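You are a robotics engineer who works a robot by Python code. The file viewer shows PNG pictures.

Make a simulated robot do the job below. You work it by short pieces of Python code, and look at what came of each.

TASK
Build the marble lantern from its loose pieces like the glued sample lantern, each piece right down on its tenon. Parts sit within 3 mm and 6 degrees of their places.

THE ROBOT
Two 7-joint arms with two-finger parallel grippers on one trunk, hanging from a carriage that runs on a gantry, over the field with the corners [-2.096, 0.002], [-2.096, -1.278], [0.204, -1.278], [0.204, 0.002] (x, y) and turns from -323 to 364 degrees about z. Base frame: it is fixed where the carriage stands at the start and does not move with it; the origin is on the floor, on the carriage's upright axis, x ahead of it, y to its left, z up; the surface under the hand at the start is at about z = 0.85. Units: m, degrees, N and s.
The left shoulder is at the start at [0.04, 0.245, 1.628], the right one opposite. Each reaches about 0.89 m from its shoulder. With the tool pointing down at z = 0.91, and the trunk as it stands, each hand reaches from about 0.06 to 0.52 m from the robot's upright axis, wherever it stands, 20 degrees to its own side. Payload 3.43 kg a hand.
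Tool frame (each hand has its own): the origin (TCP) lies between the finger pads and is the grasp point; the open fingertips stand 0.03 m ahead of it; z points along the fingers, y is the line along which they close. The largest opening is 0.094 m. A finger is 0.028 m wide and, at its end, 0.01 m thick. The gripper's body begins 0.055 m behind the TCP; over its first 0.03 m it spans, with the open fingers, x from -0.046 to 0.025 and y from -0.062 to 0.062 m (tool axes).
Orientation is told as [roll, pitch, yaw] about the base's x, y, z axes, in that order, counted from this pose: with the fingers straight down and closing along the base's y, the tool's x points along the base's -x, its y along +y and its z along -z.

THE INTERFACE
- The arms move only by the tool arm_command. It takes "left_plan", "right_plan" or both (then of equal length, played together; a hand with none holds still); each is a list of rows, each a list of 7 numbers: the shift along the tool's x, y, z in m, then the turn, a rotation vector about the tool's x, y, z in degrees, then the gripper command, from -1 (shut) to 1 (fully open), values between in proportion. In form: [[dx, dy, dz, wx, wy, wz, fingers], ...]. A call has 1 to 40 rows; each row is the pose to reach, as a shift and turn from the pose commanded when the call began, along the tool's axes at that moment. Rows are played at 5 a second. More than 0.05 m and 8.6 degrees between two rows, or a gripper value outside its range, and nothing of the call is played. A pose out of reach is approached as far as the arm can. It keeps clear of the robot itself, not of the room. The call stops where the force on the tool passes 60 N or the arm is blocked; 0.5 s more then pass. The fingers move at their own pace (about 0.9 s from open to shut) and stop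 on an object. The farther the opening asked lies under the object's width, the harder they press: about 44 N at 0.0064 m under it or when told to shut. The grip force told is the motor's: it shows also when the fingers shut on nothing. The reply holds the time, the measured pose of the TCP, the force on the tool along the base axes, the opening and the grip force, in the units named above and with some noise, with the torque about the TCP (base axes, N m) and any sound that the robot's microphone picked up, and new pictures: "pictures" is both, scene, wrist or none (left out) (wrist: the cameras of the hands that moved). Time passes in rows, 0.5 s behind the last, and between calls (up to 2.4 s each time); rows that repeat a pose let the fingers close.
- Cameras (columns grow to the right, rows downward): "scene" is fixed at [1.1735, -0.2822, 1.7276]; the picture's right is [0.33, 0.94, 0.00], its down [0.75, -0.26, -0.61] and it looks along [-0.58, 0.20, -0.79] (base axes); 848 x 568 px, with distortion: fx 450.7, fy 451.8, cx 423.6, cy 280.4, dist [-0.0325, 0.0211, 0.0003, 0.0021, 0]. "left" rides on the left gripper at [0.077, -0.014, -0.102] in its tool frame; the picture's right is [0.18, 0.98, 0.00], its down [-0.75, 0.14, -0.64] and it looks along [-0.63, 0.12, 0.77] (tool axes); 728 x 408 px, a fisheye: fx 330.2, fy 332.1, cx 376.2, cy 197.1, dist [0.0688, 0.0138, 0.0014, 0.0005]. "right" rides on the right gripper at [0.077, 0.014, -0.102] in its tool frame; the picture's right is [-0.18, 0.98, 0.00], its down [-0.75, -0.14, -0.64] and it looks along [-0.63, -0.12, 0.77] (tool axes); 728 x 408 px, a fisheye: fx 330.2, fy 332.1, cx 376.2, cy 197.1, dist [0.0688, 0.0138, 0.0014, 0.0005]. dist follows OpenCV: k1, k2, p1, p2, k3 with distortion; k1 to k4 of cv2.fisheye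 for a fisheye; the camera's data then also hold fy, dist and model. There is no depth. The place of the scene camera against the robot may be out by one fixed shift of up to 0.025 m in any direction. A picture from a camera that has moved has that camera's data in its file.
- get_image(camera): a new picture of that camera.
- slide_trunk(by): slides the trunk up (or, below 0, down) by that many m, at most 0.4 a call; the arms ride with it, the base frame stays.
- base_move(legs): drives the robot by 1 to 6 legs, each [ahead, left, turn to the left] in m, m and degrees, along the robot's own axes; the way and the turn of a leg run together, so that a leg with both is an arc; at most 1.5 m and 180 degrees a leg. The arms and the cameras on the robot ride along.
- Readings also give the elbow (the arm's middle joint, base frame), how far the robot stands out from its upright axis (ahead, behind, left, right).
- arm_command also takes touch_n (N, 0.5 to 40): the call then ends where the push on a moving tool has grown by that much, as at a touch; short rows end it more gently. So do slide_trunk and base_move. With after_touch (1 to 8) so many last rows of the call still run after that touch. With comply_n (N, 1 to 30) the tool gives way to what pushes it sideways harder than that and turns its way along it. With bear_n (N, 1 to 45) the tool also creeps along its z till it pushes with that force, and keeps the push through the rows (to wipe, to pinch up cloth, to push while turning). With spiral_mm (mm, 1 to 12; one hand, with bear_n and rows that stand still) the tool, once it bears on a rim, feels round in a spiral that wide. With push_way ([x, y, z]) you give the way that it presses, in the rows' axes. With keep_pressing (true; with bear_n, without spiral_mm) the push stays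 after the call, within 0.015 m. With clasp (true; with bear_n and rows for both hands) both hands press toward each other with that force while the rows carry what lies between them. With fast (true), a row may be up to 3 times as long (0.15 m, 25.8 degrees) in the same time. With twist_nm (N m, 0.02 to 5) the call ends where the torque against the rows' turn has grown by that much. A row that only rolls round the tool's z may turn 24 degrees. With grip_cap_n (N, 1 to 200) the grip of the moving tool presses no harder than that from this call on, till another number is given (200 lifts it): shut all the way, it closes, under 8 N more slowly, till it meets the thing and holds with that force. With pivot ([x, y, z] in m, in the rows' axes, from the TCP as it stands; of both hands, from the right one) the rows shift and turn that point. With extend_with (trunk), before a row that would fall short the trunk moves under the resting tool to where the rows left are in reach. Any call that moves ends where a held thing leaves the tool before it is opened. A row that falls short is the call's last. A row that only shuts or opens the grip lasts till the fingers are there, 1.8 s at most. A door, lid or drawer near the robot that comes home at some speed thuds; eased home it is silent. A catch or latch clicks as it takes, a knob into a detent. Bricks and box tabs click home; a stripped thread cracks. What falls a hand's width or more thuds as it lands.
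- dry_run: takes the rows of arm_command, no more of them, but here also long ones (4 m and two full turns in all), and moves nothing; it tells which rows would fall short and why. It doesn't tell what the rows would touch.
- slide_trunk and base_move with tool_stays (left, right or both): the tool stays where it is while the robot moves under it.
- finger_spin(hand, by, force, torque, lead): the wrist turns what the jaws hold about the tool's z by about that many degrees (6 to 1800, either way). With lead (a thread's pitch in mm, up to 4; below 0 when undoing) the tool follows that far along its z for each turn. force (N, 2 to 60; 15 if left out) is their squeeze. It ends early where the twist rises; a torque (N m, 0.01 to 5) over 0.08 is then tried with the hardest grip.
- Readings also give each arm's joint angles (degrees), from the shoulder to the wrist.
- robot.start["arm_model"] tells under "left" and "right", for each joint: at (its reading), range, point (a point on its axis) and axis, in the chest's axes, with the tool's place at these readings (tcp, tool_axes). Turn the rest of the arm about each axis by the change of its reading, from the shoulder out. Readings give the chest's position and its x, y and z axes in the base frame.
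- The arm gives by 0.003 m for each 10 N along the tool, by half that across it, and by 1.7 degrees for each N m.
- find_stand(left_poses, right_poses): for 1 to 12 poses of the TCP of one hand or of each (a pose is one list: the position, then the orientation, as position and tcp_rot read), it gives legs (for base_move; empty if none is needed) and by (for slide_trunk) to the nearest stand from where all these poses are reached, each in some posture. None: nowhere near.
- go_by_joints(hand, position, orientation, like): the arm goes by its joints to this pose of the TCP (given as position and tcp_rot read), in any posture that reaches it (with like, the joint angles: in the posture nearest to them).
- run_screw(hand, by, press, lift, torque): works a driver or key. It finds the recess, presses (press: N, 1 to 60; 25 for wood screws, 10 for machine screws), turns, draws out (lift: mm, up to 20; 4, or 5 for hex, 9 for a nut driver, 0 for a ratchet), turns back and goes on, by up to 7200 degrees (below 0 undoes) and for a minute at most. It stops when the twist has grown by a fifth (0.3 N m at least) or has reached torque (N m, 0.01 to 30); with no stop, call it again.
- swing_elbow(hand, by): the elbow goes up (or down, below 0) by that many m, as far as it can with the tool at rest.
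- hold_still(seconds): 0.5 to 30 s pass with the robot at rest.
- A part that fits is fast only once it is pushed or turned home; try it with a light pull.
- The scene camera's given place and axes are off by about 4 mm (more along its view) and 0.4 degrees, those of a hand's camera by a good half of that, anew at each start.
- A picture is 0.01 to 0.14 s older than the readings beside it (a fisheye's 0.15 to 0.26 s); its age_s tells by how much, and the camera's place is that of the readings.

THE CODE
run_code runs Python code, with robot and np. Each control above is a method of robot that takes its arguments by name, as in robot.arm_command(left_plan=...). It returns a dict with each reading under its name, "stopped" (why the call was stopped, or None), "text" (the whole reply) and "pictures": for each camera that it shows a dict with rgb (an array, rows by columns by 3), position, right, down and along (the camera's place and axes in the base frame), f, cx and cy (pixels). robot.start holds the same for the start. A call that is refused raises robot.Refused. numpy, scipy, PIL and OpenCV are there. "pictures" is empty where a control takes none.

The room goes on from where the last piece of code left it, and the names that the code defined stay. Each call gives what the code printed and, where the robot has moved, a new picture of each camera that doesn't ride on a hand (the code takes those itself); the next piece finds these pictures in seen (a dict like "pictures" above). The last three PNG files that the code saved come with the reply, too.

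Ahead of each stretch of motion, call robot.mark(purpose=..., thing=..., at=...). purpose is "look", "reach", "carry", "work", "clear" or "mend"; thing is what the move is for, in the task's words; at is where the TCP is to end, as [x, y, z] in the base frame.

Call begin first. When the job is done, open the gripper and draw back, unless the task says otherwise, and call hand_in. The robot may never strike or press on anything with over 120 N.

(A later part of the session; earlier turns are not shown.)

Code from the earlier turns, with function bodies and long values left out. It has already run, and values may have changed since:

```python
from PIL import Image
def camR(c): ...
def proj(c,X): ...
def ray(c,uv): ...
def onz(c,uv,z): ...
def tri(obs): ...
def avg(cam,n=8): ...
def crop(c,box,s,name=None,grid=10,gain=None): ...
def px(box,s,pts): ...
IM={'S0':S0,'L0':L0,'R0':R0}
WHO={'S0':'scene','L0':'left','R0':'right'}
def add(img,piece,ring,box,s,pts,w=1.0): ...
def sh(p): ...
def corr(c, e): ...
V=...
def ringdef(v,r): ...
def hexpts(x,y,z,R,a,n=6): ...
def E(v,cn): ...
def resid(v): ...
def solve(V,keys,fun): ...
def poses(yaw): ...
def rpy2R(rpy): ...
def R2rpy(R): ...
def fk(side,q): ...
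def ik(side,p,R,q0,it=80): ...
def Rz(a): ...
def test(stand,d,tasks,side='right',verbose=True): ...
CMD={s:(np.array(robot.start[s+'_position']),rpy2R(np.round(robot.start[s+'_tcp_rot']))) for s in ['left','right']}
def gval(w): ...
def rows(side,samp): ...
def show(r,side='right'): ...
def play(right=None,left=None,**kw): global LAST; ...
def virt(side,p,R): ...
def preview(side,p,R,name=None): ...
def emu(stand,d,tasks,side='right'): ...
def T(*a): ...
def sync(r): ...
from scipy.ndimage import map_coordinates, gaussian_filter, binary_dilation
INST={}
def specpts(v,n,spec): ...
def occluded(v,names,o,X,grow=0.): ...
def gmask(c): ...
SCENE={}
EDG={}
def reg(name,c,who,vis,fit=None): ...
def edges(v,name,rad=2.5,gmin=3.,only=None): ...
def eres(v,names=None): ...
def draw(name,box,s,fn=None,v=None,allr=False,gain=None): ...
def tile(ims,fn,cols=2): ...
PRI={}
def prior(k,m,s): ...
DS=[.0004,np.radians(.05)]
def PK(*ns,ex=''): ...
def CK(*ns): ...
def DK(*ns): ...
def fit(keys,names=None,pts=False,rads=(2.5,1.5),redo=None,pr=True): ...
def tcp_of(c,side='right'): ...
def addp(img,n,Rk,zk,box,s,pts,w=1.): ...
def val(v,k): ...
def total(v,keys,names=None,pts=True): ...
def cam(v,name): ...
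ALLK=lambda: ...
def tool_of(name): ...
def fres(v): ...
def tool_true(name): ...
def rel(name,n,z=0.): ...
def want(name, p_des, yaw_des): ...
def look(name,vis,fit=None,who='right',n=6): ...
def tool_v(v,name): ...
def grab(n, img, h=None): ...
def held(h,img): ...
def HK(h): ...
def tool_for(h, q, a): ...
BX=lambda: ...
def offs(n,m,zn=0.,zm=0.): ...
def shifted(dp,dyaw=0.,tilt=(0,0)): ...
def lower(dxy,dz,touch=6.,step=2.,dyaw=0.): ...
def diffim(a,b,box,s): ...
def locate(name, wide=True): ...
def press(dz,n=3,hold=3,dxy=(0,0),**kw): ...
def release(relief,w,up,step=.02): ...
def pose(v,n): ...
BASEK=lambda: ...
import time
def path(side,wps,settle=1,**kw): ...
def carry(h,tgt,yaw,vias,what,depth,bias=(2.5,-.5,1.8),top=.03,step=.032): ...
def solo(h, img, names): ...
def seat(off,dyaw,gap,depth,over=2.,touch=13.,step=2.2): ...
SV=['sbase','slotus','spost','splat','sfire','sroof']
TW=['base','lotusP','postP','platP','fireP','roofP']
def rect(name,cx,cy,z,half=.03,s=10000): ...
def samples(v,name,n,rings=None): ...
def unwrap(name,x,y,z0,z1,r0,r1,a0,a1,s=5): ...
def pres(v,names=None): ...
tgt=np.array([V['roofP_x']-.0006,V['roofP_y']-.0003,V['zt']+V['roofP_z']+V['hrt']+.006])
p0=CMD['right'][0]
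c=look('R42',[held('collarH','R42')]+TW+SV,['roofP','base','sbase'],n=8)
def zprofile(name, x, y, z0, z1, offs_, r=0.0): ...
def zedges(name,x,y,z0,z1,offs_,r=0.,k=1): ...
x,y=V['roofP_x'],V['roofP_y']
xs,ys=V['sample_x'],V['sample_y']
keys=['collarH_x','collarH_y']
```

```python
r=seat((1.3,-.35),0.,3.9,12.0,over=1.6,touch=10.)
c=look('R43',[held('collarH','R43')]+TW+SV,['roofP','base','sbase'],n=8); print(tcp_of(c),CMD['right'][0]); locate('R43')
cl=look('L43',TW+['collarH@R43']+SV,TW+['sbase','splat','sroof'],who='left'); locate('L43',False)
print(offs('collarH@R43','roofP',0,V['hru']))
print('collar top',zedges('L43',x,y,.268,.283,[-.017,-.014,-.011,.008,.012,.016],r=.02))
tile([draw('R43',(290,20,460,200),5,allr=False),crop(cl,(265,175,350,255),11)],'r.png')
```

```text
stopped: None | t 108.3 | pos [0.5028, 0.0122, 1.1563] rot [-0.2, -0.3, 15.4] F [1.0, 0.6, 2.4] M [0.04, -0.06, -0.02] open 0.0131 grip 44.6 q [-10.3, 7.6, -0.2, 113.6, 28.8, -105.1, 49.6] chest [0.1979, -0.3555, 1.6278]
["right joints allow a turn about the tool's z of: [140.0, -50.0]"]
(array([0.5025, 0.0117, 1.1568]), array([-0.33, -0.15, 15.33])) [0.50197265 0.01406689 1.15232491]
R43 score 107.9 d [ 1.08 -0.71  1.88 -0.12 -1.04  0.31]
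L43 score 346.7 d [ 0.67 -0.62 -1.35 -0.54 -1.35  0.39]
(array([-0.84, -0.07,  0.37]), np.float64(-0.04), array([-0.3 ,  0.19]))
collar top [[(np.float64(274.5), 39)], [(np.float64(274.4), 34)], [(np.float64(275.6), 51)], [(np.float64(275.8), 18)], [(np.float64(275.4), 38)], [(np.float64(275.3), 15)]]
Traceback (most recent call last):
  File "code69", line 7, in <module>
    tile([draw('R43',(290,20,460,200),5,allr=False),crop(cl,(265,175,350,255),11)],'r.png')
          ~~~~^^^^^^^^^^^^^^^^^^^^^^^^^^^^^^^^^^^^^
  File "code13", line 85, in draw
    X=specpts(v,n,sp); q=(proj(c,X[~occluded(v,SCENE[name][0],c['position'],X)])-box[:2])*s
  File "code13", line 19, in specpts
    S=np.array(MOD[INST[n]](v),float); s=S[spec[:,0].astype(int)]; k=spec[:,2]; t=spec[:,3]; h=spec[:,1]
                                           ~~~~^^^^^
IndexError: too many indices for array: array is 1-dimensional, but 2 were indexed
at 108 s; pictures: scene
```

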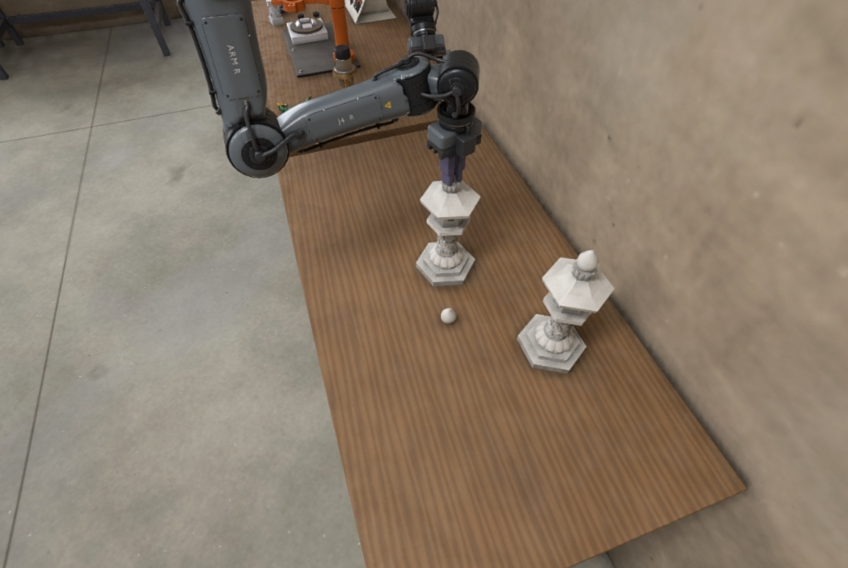

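```python
robot.mark(purpose='clear',thing='small lotus collar',at=[float(v) for v in CMD['right'][0]+(0,0,.034)])
r=release(.8,.055,(0,0,.031),step=.012)
INST['collarP']='collar'; V.update(collarP_x=V['roofP_x']-.0007,collarP_y=V['roofP_y'],collarP_a=15.4,collarP_z=V['roofP_z']+V['hru'])
TW=['base','lotusP','postP','platP','fireP','roofP','collarP']
c=look('R44',TW+SV,['base','roofP','sbase'],n=8); print(tcp_of(c),CMD['right'][0]); locate('R44')
cl=look('L44',TW+SV,TW+['sbase','splat','sroof'],who='left'); locate('L44',False)
print('collar top',zedges('L44',x,y,.268,.283,[-.017,-.014,-.011,0,.003,.012,.016],r=.02),'tenon',zedges('L44',x,y,.283,.295,[-.004,0,.004]))
tile([crop(c,(325,65,425,170),10,gain=(60,220)),crop(cl,(280,195,400,255),9)],'r.png')
```

```text
stopped: None | t 110.8 | pos [0.5018, 0.0099, 1.1863] rot [0.2, 0.1, 15.2] F [0.3, 0.2, 0.2] M [-0.04, -0.06, -0.02] open 0.0547 grip 0.0 q [-10.0, 9.4, -0.6, 118.1, 28.4, -110.0, 51.2] chest [0.1977, -0.3556, 1.6278]
["right joints allow a turn about the tool's z of: [130.0, -40.0]"]
(array([0.5012, 0.0108, 1.1865]), array([ 0.17,  0.16, 15.4 ])) [0.50197265 0.01406689 1.18412491]
R44 score 115.4 d [-0.01 -1.16  1.4   0.46 -0.7   0.33]
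L44 score 354.5 d [ 0.93 -0.67 -1.44 -0.39 -1.17  0.44]
collar top [[(np.float64(274.6), 22)], [(np.float64(274.4), 22)], [(np.float64(275.9), 5)], [(np.float64(278.9), 13)], [(np.float64(273.9), 26)], [(np.float64(275.4), 9)], [(np.float64(274.9), 21)]] tenon [[(np.float64(287.8), 22)], [(np.float64(287.1), 8)], [(np.float64(286.9), 3)]]
at 111 s; pictures: scene
```

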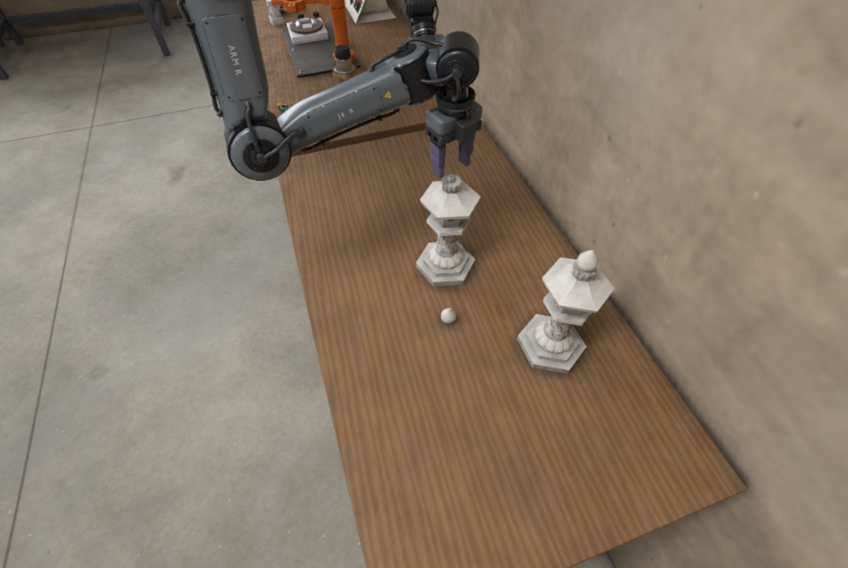

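View /workdir/runs/start0/r.png

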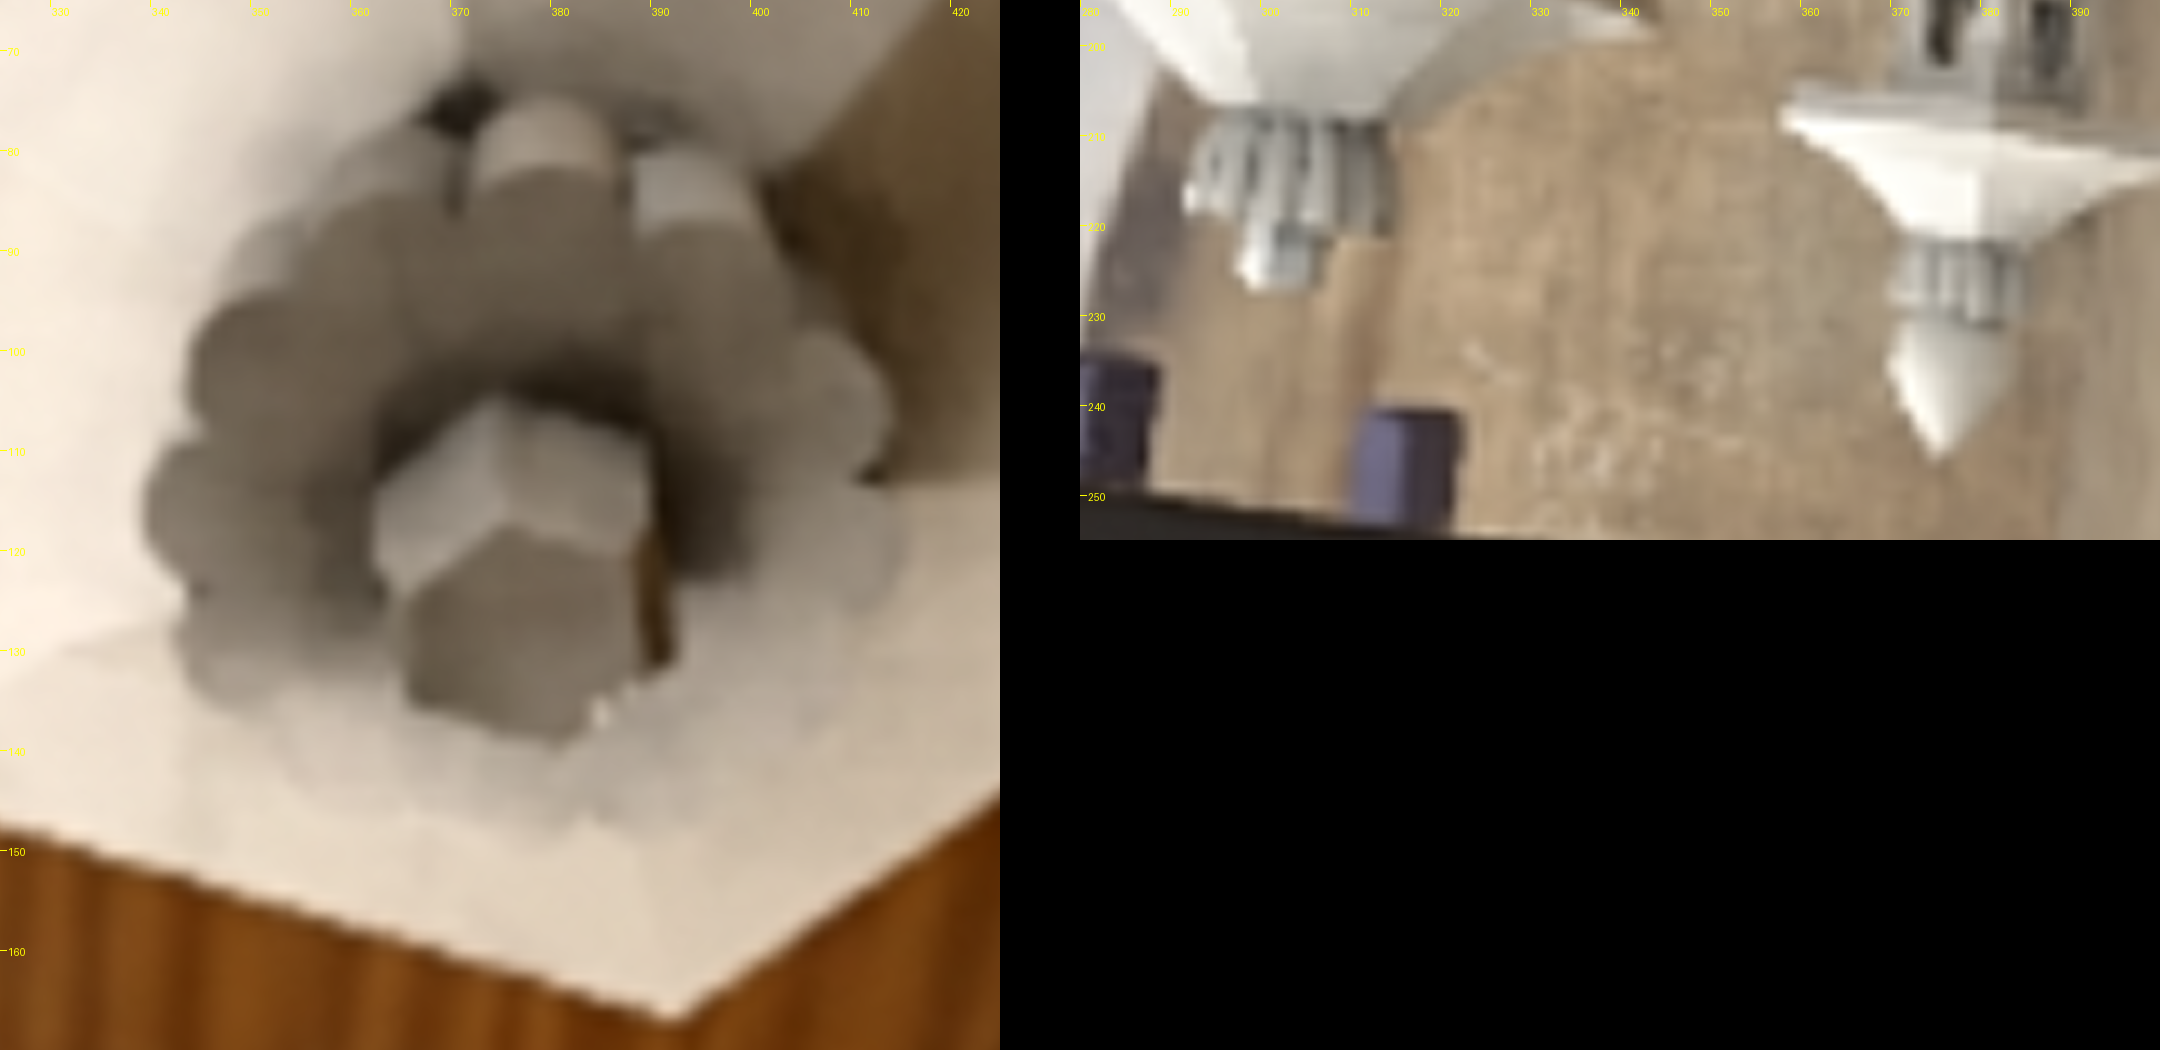

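```python
b=(325,65)
addp('R44','collarP','Rcg','hco',b,10,[(458,222),(632,240),(207,440),(198,592),(850,478),(585,815)],.8)
addp('R44','collarP','Rctc','hct',b,10,[(510,528),(405,603),(410,710),(555,745),(645,678),(630,557)],.6)
V['collarP_z']=.2540
sd=fit(PK('collarP')+PK('roofP')+DK('R44','L44'),names=['R44','L44'],rads=(1.5,))
print(np.round(pres(V,['R44'])*.4,1),offs('collarP','roofP',0,V['hru']),offs('roofP','base'),offs('collarP','base'))
HP=[((x_,y_,z_),.004) for x_ in (-.046,-.01,.025) for y_ in (-.062,-.03,0,.03,.062) for z_ in (-.055,-.085)]+[((0,y_,-.105),.035) for y_ in (-.02,.02)]+[((0,0,-.14),.045),((0,0,-.19),.062),((.077,.014,-.102),.03),((.07,.01,-.135),.025)]+[((x_,y_,z_),.006) for x_ in (-.012,.012) for y_ in (-.035,.035) for z_ in (.026,0,-.03)]+[((0,0,.02),.02)]
STK=[(.0755,0,.031),(.04,.03,.06),(.024,.06,.14),(.05,.14,.167),(.033,.167,.22),(.066,.219,.228),(.042,.228,.24),(.022,.24,.276)]
def clear(sm,top=.288):
    out=[]
    for (cx,cy,h) in [(.502,.012,top),(.793,.153,.318)]:
        best=(9,None)
        for i,(p,R,g) in enumerate(sm):
            for j,(o,rad) in enumerate(HP):
                X=p+R@np.array(o); rr=np.hypot(X[0]-cx,X[1]-cy); z=X[2]-.8505
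                d=min(np.hypot(max(rr-Rr,0),max(z0-z,z-z1,0)) for Rr,z0,z1 in STK+[(.009 if h<.3 else .019,.276,h)])-rad
                if d<best[0]: best=(round(float(d),3),i,o)
        out.append(best)
    return out
JX=np.array([.6562,-.0374])
ppj=path('right',[((.60,-.04,1.19),25.,gval(.055)),((.695,-.085,1.14),42.,gval(.055)),((.69,-.075,.99),45.,gval(.055)),((*(JX+(0,.002)),.935),45.,gval(.055))],blend=.06)
print(clear(ppj[3:]),clear([(np.array([*JX,.884]),rpy2R([0,0,45]),0)]),robot.dry_run(right_plan=rows('right',ppj))['text'],len(ppj))
print([clear([s])[0] for s in ppj])
```

```text
{'collarP_x': (502.68, 0.43), 'collarP_y': (12.91, 0.31), 'collarP_a': (15.86, 0.38), 'roofP_x': (503.11, 0.4), 'roofP_y': (12.93, 0.28), 'roofP_a': (15.47, 0.19)}
rms px {'R44': 0.4, 'L44': 0.33}
[-0.1 -0.   0.7 -0.5 -0.6 -0.2 -0.2  0.3  0.7  0.   0.   0.5 -0.5 -0.2
 -0.  -0.1  1.3  0.1 -0.3  0.1  0.  -0.2 -0.4  0.3] (array([-0.43, -0.02,  0.4 ]), np.float64(0.39), array([0., 0.])) (array([  2.36,   1.17, 219.2 ]), np.float64(0.09), array([0., 0.])) (array([  1.93,   1.15, 254.  ]), np.float64(0.48), array([0., 0.]))
[(0.04, 9, (0.077, 0.014, -0.102)), (0.111, 9, (0, 0, -0.19))] [(0.034, 0, (0, 0, -0.19)), (0.106, 0, (0, 0, -0.19))] every row is in reach 14
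[(0.008, 0, (0, 0, 0.02)), (0.02, 0, (0.012, 0.035, 0.026)), (0.041, 0, (0.012, 0.035, 0.026)), (0.068, 0, (0.012, 0.035, 0.026)), (0.079, 0, (0.012, 0.035, 0.026)), (0.092, 0, (0.012, 0.035, 0.026)), (0.102, 0, (0.012, 0.035, 0.026)), (0.089, 0, (0.025, 0.062, -0.055)), (0.073, 0, (0.025, 0.062, -0.055)), (0.066, 0, (0.025, 0.062, -0.085)), (0.052, 0, (0.025, 0.062, -0.085)), (0.045, 0, (0.077, 0.014, -0.102)), (0.04, 0, (0.077, 0.014, -0.102)), (0.04, 0, (0.077, 0.014, -0.102))]
at 111 s; pictures: scene
```

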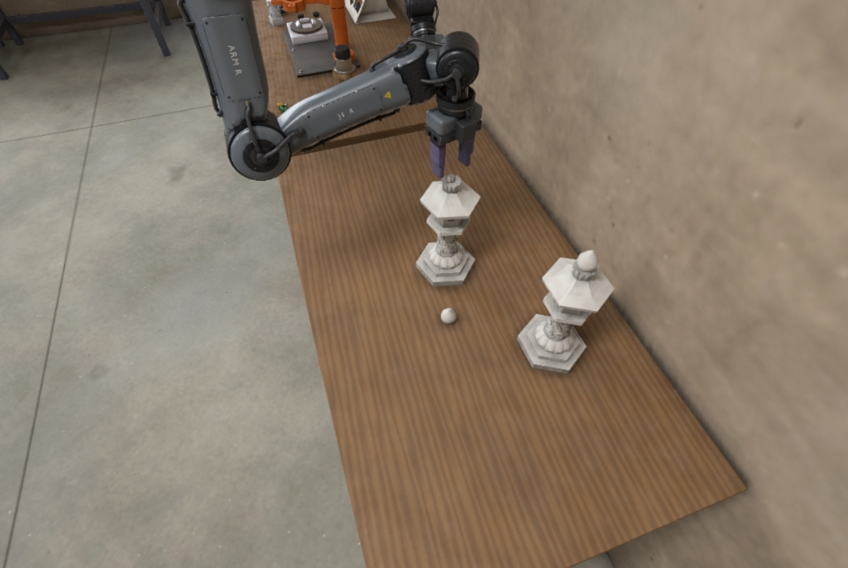

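```python
cs=look('S44',TW+SV,['base','platP','roofP','sbase','splat','sroof'],who='scene',n=24)
USE={'S44':['base','platP','roofP','sbase','splat','sroof'],'S1':['base','sbase','splat','sroof','roof','plat'],
 'L44':['base','lotusP','platP','roofP','sbase','splat','sroof'],'L38':['base','lotusP','platP','roofP','sbase','splat','sroof'],
 'R44':['base','roofP','sbase'],'R38':['base','roofP','sbase'],'R31':['base','platP','fireP','sbase'],'R11':['base','lotusP'],'R2':['base'],'R0':['base','sbase','splat','sroof'],'L0':['sbase','splat','sroof'],
 'R32':['roof'],'R33':['roof'],'R19':['plat'],'R20':['plat'],'R13':['plat','roof'],'R39':['sbase']}
VB=dict(V); SCB=dict(SCENE); EDB=dict(EDG)
for n in USE:
    SCENE[n]=(SCENE[n][0],USE[n])
for k in list(EDG):
    if k[0] in USE: EDG.pop(k)
def signs():
    out={}
    for (name,n),(sp,uv,nr,w) in EDG.items():
        if name in USE and len(sp):
            g=IM[name]['g']; a=map_coordinates(g,[(uv+nr)[:,1],(uv+nr)[:,0]],order=1)-map_coordinates(g,[(uv-nr)[:,1],(uv-nr)[:,0]],order=1)
            out[(name,n)]=np.clip(-a/60,-1,1)
    return out
for cn in ['scene','left','right']: V['bl_'+cn]=0.; PRI['bl_'+cn]=(0,.3)
names=list(USE)
keysG=['zt','Rb1','hb1','Rb2','hb2','Rpl','tpl','zplb','hpl','Rrf','trf','zrfb','Rru','hru','Rfb','Rlf','pre_x','pre_y','pre_a','bl_scene','bl_left','bl_right','fw','fd','fz','fx0','fy0']+CK('scene','left','right')+PK('sample','base','roof','plat')+PK('platP','roofP',ex='z')+['lotusP_x','lotusP_y','fireP_x','fireP_y','fireP_z']
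keysD=DK(*[n for n in names if WHO[n]!='scene']); keys=keysG+keysD
DS[:]=[.001,np.radians(.06)]
def rimg(v,name,SG):
    c=cam(v,name); out=[np.zeros(0)]
    for n in USE[name]:
        if (name,n) in SG:
            sp,uv,nr,w=EDG[(name,n)]; out.append((((proj(c,specpts(v,n,sp))-uv)*nr).sum(1)+v['bl_'+WHO[name]]*SG[(name,n)])*w/.4*.6)
    return np.concatenate(out)
def rpri(v):
    pr=[(v[k]-PRI[k][0])/PRI[k][1] if k in PRI else v[k]/DS[int(k[-1])//3] for k in keys if k in PRI or k[-3:-1]=='_d']
    return np.r_[pr,fres(v),(v['roofP_z']-v['zrfb'])/.0003,(v['platP_z']+v['hpl']-v['zplb']-v['tpl'])/.0003,(v['fireP_z']-v['zplb']-v['tpl'])/.0003]
t0=time.time()
for it in range(5):
    if it<3:
        for n in names: edges(V,n,2. if it==0 else 1.5)
        SG=signs()
    base_={n:rimg(V,n,SG) for n in names}; p_=rpri(V); r0=np.concatenate([base_[n] for n in names]+[p_]); J=np.zeros((len(r0),len(keys)))
    for j,k in enumerate(keys):
        h=1e-3 if k.endswith('_a') or k.startswith('bl_') else 1e-6; v=dict(V); v[k]+=h
        aff=[k.split('_')[0]] if k in keysD else ([n for n in names if WHO[n]==k.split('_')[0]] if k[-3:-1]=='_e' else names)
        J[:,j]=(np.concatenate([rimg(v,n,SG) if n in aff else base_[n] for n in names]+[rpri(v)])-r0)/h
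    w=1/np.sqrt(1+(r0/1.)**2); w[-len(p_):]=1
    A=J*w[:,None]; sc=np.linalg.norm(A,axis=0)+1e-9; Cov=np.linalg.inv((A/sc).T@(A/sc)+1e-10*np.eye(len(keys))); dx=-(Cov@(A/sc).T@(r0*w))/sc; Cov=Cov/np.outer(sc,sc)
    for k,d in zip(keys,dx): V[k]+=d
print(time.time()-t0,{k:round(V[k]*(1 if k.endswith('_a') or k.startswith('bl_') else 1000),2) for k in keysG})
def dif(a,b):
    i,j=keys.index(a),keys.index(b); return round((V[a]-V[b])*1000,2),round(np.sqrt(Cov[i,i]+Cov[j,j]-2*Cov[i,j])*1000,2)
for n in ['lotusP','platP','fireP','roofP']: print(n,dif(n+'_x','base_x'),dif(n+'_y','base_y'))
print({n:np.round([V[k]*1000 for k in DK(n)],1) for n in names if WHO[n]!='scene'})
```

```text
16.94343066215515 {'zt': np.float64(851.38), 'Rb1': np.float64(74.84), 'hb1': np.float64(16.63), 'Rb2': np.float64(57.81), 'hb2': np.float64(30.45), 'Rpl': np.float64(49.92), 'tpl': np.float64(10.67), 'zplb': np.float64(155.67), 'hpl': np.float64(24.72), 'Rrf': np.float64(65.57), 'trf': np.float64(7.47), 'zrfb': np.float64(219.76), 'Rru': np.float64(19.69), 'hru': np.float64(34.69), 'Rfb': np.float64(32.75), 'Rlf': np.float64(27.97), 'pre_x': np.float64(0.12), 'pre_y': np.float64(0.63), 'pre_a': np.float64(-0.0), 'bl_scene': np.float64(0.07), 'bl_left': np.float64(0.18), 'bl_right': np.float64(0.17), 'fw': np.float64(980.08), 'fd': np.float64(0.78), 'fz': np.float64(29.94), 'fx0': np.float64(-0.1), 'fy0': np.float64(0.02), 'scene_e0': np.float64(1.58), 'scene_e1': np.float64(-5.28), 'scene_e2': np.float64(-8.07), 'scene_e3': np.float64(0.83), 'scene_e4': np.float64(-1.2), 'scene_e5': np.float64(3.64), 'left_e0': np.float64(-0.65), 'left_e1': np.float64(-1.13), 'left_e2': np.float64(-3.01), 'left_e3': np.float64(-0.05), 'left_e4': np.float64(-4.17), 'left_e5': np.float64(0.58), 'right_e0': np.float64(0.93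), 'right_e1': np.float64(0.26), 'right_e2': np.float64(-0.58), 'right_e3': np.float64(-2.06), 'right_e4': np.float64(-1.97), 'right_e5': np.float64(0.67), 'sample_x': np.float64(793.53), 'sample_y': np.float64(152.46), 'sample_a': np.float64(60.12), 'base_x': np.float64(501.43), 'base_y': np.float64(11.25), 'base_a': np.float64(15.38), 'roof_x': np.float64(350.31), 'roof_y': np.float64(-229.08), 'roof_a': np.float64(5.83), 'plat_x': np.float64(233.23), 'plat_y': np.float64(-15.49), 'plat_a': np.float64(49.95), 'platP_x': np.float64(502.52), 'platP_y': np.float64(12.1), 'platP_a': np.float64(15.15), 'platP_z': np.float64(141.5), 'roofP_x': np.float64(503.55), 'roofP_y': np.float64(12.36), 'roofP_a': np.float64(15.48), 'roofP_z': np.float64(219.73), 'lotusP_x': np.float64(501.4), 'lotusP_y': np.float64(11.86), 'fireP_x': np.float64(502.71), 'fireP_y': np.float64(12.3), 'fireP_z': np.float64(166.28)}
lotusP (np.float64(-0.03), np.float64(0.21)) (np.float64(0.61), np.float64(0.15))
platP (np.float64(1.09), np.float64(0.3)) (np.float64(0.85), np.float64(0.22))
fireP (np.float64(1.28), np.float64(0.36)) (np.float64(1.05), np.float64(0.27))
roofP (np.float64(2.11), np.float64(0.3)) (np.float64(1.11), np.float64(0.24))
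{'L44': array([ 0. , -0.3, -0.4, -0.2, -0.3, -0.1]), 'L38': array([-0. , -0.4, -0.4, -0.1,  0. ,  0.1]), 'R44': array([-0.2,  0.4, -0.1, -0.1,  0.2,  0.1]), 'R38': array([ 0.3, -0.7, -0.7, -0.1,  0.1, -0.5]), 'R31': array([-0.1, -1.3,  1.2, -0.9, -0. , -0. ]), 'R11': array([-0.2,  0.7, -1.3,  0.1, -0.1, -0. ]), 'R2': array([-0.9,  1.8,  0.5,  0.6,  0.5, -0.1]), 'R0': array([ 0.1, -0.2, -0.4,  0.2, -0. ,  0.1]), 'L0': array([-0.2,  0.5,  0.1,  0.3, -0. ,  0. ]), 'R32': array([ 0.6,  0.4, -0.1,  0.3, -0.6, -0.3]), 'R33': array([-0.1, -0.7,  0.7, -0.1,  0.1, -0. ]), 'R19': array([-0.1,  0.2, -0.5,  0.1,  0. , -0.1]), 'R20': array([-0.3, -1.3,  0.3, -0.4,  0.2,  0.1]), 'R13': array([ 0.9,  0.5,  0.5, -0. , -0.1,  0.1]), 'R39': array([ 0.8,  0.6, -0.1,  0.2, -0.2, -0.1])}
at 111 s; pictures: none, as the robot has not moved
```

```python
def alone(name,n,kind,x0,y0,z,a,vis,free=('x','y')):
    INST['tmp']=kind; V.update(tmp_x=x0,tmp_y=y0,tmp_z=z,tmp_a=a,tmp_tx=0.,tmp_ty=0.); old=SCENE[name]
    SCENE[name]=([m if m!=n else 'tmp' for m in vis],['tmp']); ks=['tmp_'+f for f in free]
    for rad in (2,1.5,1.2):
        edges(V,name,rad); sp,uv,nr,w=EDG[(name,'tmp')]; c=cam(V,name); g=IM[name]['g']
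        sg=np.clip(-(map_coordinates(g,[(uv+nr)[:,1],(uv+nr)[:,0]],order=1)-map_coordinates(g,[(uv-nr)[:,1],(uv-nr)[:,0]],order=1))/60,-1,1)
        solve(V,ks,lambda v:(((proj(c,specpts(v,'tmp',sp))-uv)*nr).sum(1)+v['bl_'+WHO[name]]*sg)*w/.15)
    EDG.pop((name,'tmp')); SCENE[name]=old; return np.array([V[k] for k in ks])
for name in ['S44','S38']:
    out={}
    for n,kind,z,grp in [('base','base',0,'b'),('platP','plat',V['zplb']+V['tpl']-V['hpl'],'b'),('roofP','roof',V['zrfb'],'b'),('sbase','base',0,'s'),('splat','plat',V['zplb']+V['tpl']-V['hpl'],'s'),('sroof','roof',V['zrfb'],'s')]:
        x0,y0,a=(V['base_x'],V['base_y'],V['base_a']) if grp=='b' else (V['sample_x'],V['sample_y'],V['sample_a'])
        out[n]=np.round((alone(name,n,kind,x0,y0,z,a,SCENE[name][0])-(x0,y0))*1000,2)
    print(name,out)
print('tilt of roof, R44 / L44',alone('R44','roofP','roof',V['roofP_x'],V['roofP_y'],V['zrfb'],V['roofP_a'],SCENE['R44'][0],('x','y','z','tx','ty')),alone('L44','roofP','roof',V['roofP_x'],V['roofP_y'],V['zrfb'],V['roofP_a'],SCENE['L44'][0],('y','z','tx','ty')))
print('control, sample roof L44',alone('L44','sroof','roof',V['sample_x'],V['sample_y'],V['zrfb'],V['sample_a'],SCENE['L44'][0],('y','z','tx','ty')))
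draw('S44',(405,165,625,385),7,'s.png',allr=True)
```

```text
S44 {'base': array([0.13, 0.07]), 'platP': array([1.19, 0.85]), 'roofP': array([2.05, 0.95]), 'sbase': array([-0.02, -0.08]), 'splat': array([0.31, 0.37]), 'sroof': array([-0.06, -0.01])}
S38 {'base': array([0.12, 0.08]), 'platP': array([1.25, 0.83]), 'roofP': array([2.2 , 0.92]), 'sbase': array([-0.04, -0.07]), 'splat': array([0.33, 0.34]), 'sroof': array([-0.04, -0.05])}
tilt of roof, R44 / L44 [ 0.50358648  0.01234565  0.21964338  0.00744815 -0.00200785] [ 0.01476837  0.22007537  0.00362331 -0.00807102]
control, sample roof L44 [ 0.15160998  0.21990259  0.00828738 -0.00676798]
at 111 s; pictures: s.png
```

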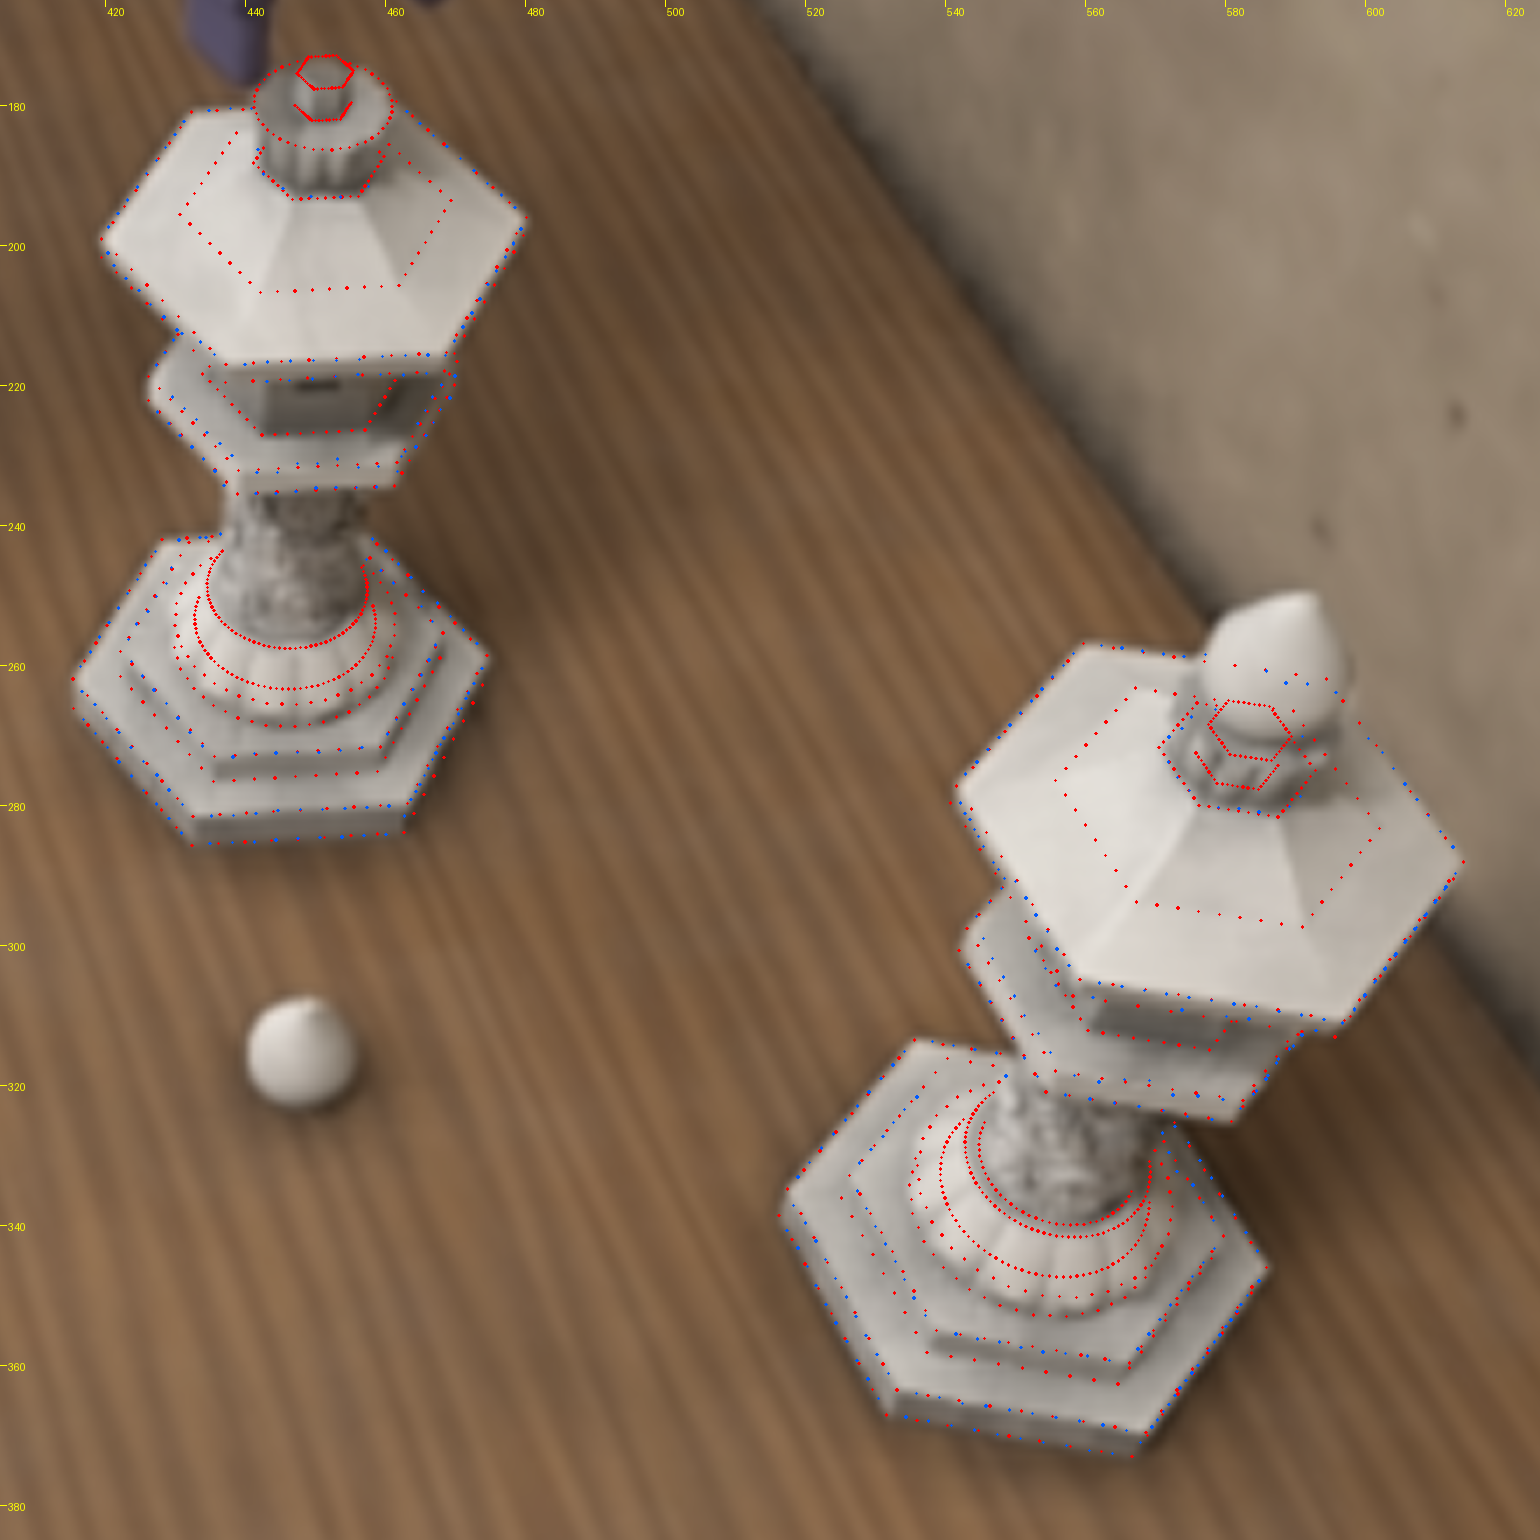

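```python
import inspect
sd=fit(PK('collarP')+DK('R44'),names=['R44'],rads=(1.5,))
print(offs('collarP','roofP'),offs('collarP','base'))
c=cam(V,'S44'); uv=proj(c,[[*JX,V['zt']+.015]])[0]; uv2=proj(c,[[V['sample_x'],V['sample_y'],V['zt']+.29]])[0]
print(uv,uv2)
a=crop(IM['S44'],(int(uv[0]-30),int(uv[1]-30),int(uv[0]+30),int(uv[1]+30)),10); b=crop(IM['S44'],(int(uv2[0]-30),int(uv2[1]-30),int(uv2[0]+30),int(uv2[1]+30)),10)
tile([a,b],'r.png'); Image.fromarray(np.uint8(IM['S44']['rgb'])).save('s.png'); Image.fromarray(np.uint8(IM['R44']['rgb'])).save('t.png')
```

```text
{'collarP_x': (503.45, 0.15), 'collarP_y': (12.37, 0.14), 'collarP_a': (15.93, 0.38)}
rms px {'R44': 0.37}
(array([-1.000e-01,  1.000e-02,  3.427e+01]), np.float64(0.44), array([0., 0.])) (array([  2.01,   1.12, 254.  ]), np.float64(0.55), array([0., 0.]))
[449.02623224 314.84171691] [587.46608767 260.66884616]
at 111 s; pictures: r.png, s.png, t.png
```

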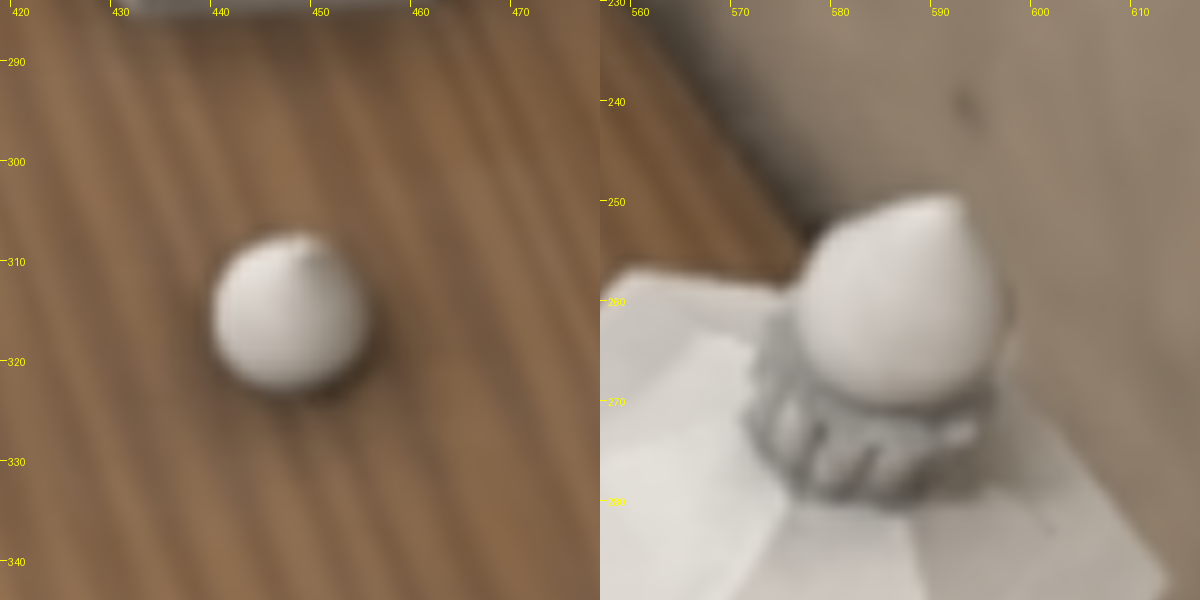

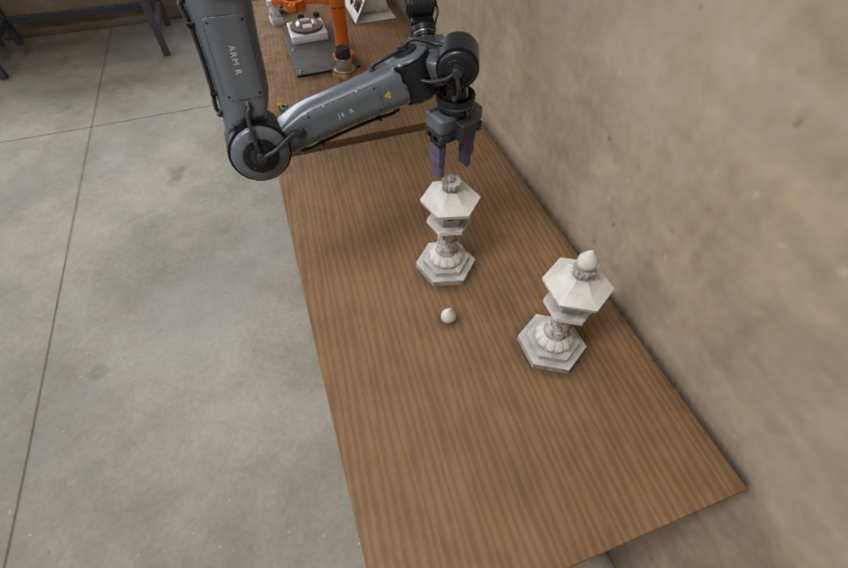

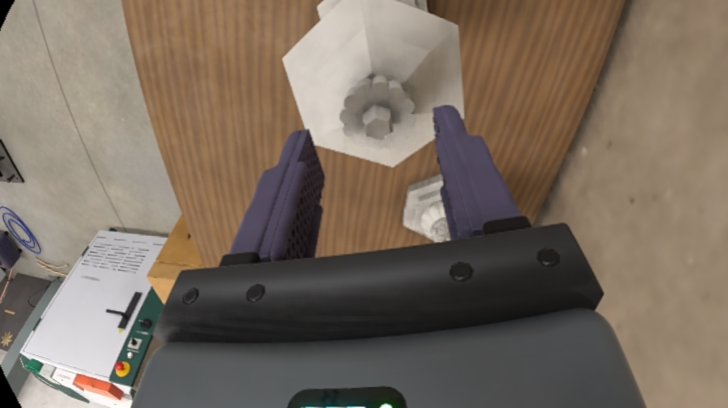

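```python
print(clear(ppj)); print(robot.dry_run(right_plan=rows('right',ppj))['text'])
robot.mark(purpose='reach',thing='the jewel (top piece of the lantern)',at=[float(JX[0]),float(JX[1]),0.885])
r=play(right=ppj)
print(r['text'])
look('R45',TW+SV,fit=['base','lotusP','sbase'])
Image.fromarray(np.uint8(IM['R45']['rgb'])).resize((1456,816),Image.BICUBIC).save('r.png')
```

```text
[(0.008, 0, (0, 0, 0.02)), (0.111, 12, (0, 0, -0.19))]
every row is in reach
stopped: None | t 114.2 | pos [0.6575, -0.0403, 0.9366] rot [-0.3, -0.1, 45.1] F [0.8, -0.5, -0.9] M [-0.02, -0.01, -0.02] open 0.0547 grip 0.0 q [0.9, -3.8, 42.1, 70.4, 10.0, -68.2, -5.4] chest [0.1978, -0.3557, 1.6274]
["right joints allow a turn about the tool's z of: [300.0, -340.0]"]
clock: 114.2
left_position: [0.0693, 0.1196, 1.1076]
left_tcp_rot: [0.1, -45.1, -5.8]
left_ft_force: [0.1, 0.7, 0.8]
left_moment: [0.02, 0.05, 0.0]
left_opening: 0.094
left_grip_force: 0.1
left_joint angles: [37.6, 28.7, -51.7, 61.8, -68.0, 4.5, 2.3]
left_elbow: [-0.1943, -0.1194, 1.3944]
right_position: [0.6575, -0.0403, 0.9366]
right_tcp_rot: [-0.3, -0.1, 45.1]
right_ft_force: [0.8, -0.5, -0.9]
right_moment: [-0.02, -0.01, -0.02]
right_opening: 0.0547
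right_grip_force: 0.0
right_joint angles: [0.9, -3.8, 42.1, 70.4, 10.0, -68.2, -5.4]
right_elbow: [0.4403, -0.2832, 1.287]
right joints allow a turn about the tool's z of: [300.0, -340.0]
trunk travel left (down, up): [-0.781, 0.0]
robot x, y, heading: [0.195, -0.356, 91.2]
stands out: [0.546, 0.094, 0.469, 0.52]
chest position: [0.1978, -0.3557, 1.6274]
chest axes: [[-0.021, 0.9998, -0.0001], [-0.9998, -0.021, 0.0], [0.0, 0.0001, 1.0]]
at 114 s; pictures: scene, r.png
```

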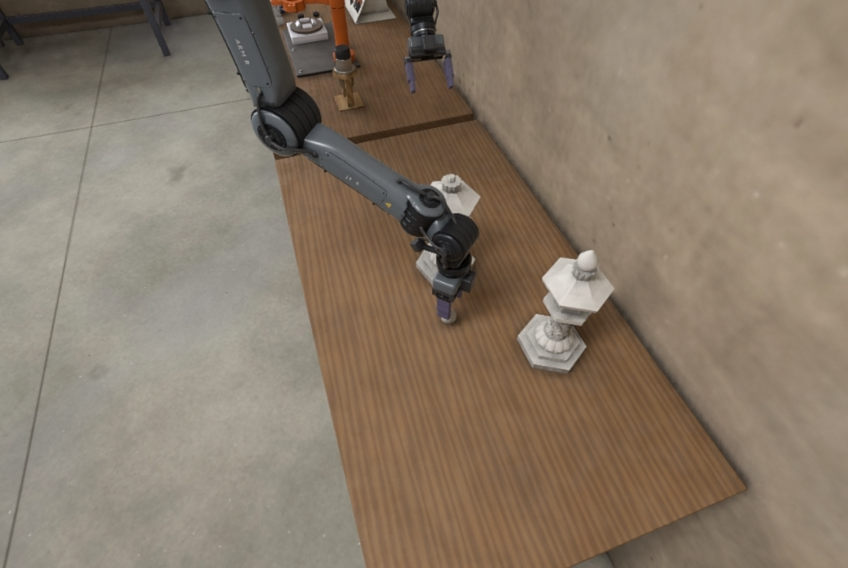

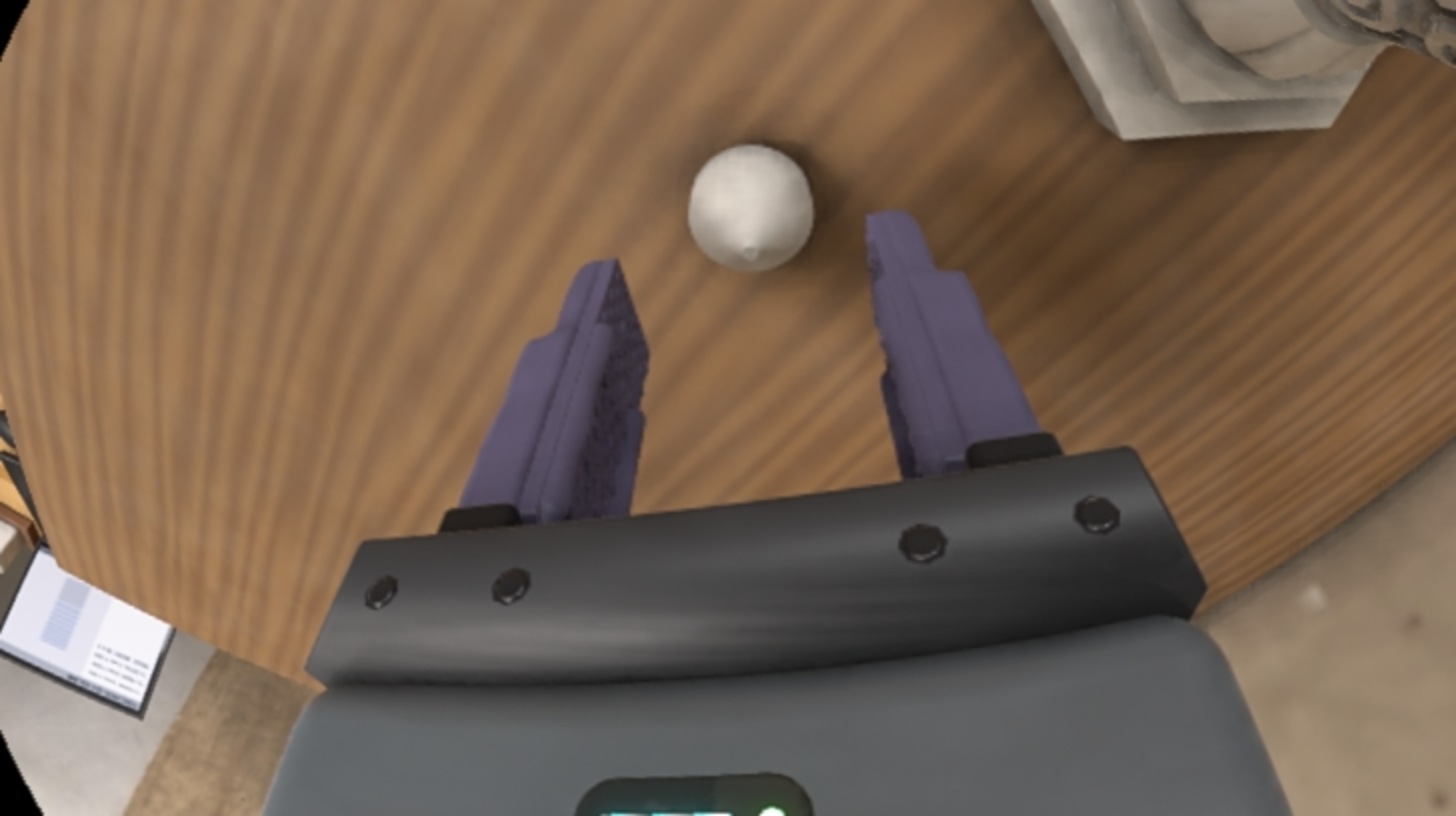

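```python
look('L45',TW+SV,who='left',n=8)
look('S45',TW+SV,who='scene',n=6)
a=crop(IM['R45'],(335,60,420,145),9,grid=10,gain=(70,235))
c=cam(V,'L45'); uv=proj(c,[[V['sample_x'],V['sample_y'],V['zt']+.29]])[0]; print(uv)
b=crop(IM['L45'],(int(uv[0]-20),int(uv[1]-20),int(uv[0]+20),int(uv[1]+20)),19)
tile([a,b],'r.png'); Image.fromarray(np.uint8(IM['L45']['rgb'])).resize((1456,816),Image.BICUBIC).save('s.png')
print(tool_true('R45')[0], R2rpy(tool_true('R45')[1]), IM['R45']['spread'])
```

```text
[377.01723443 235.12227221]
[ 0.65622273 -0.04037046  0.93840655] [-0.3784259  -0.08315521 45.1355118 ] [0.00000000e+00 0.00000000e+00 2.22044605e-16]
at 114 s; pictures: r.png, s.png
```

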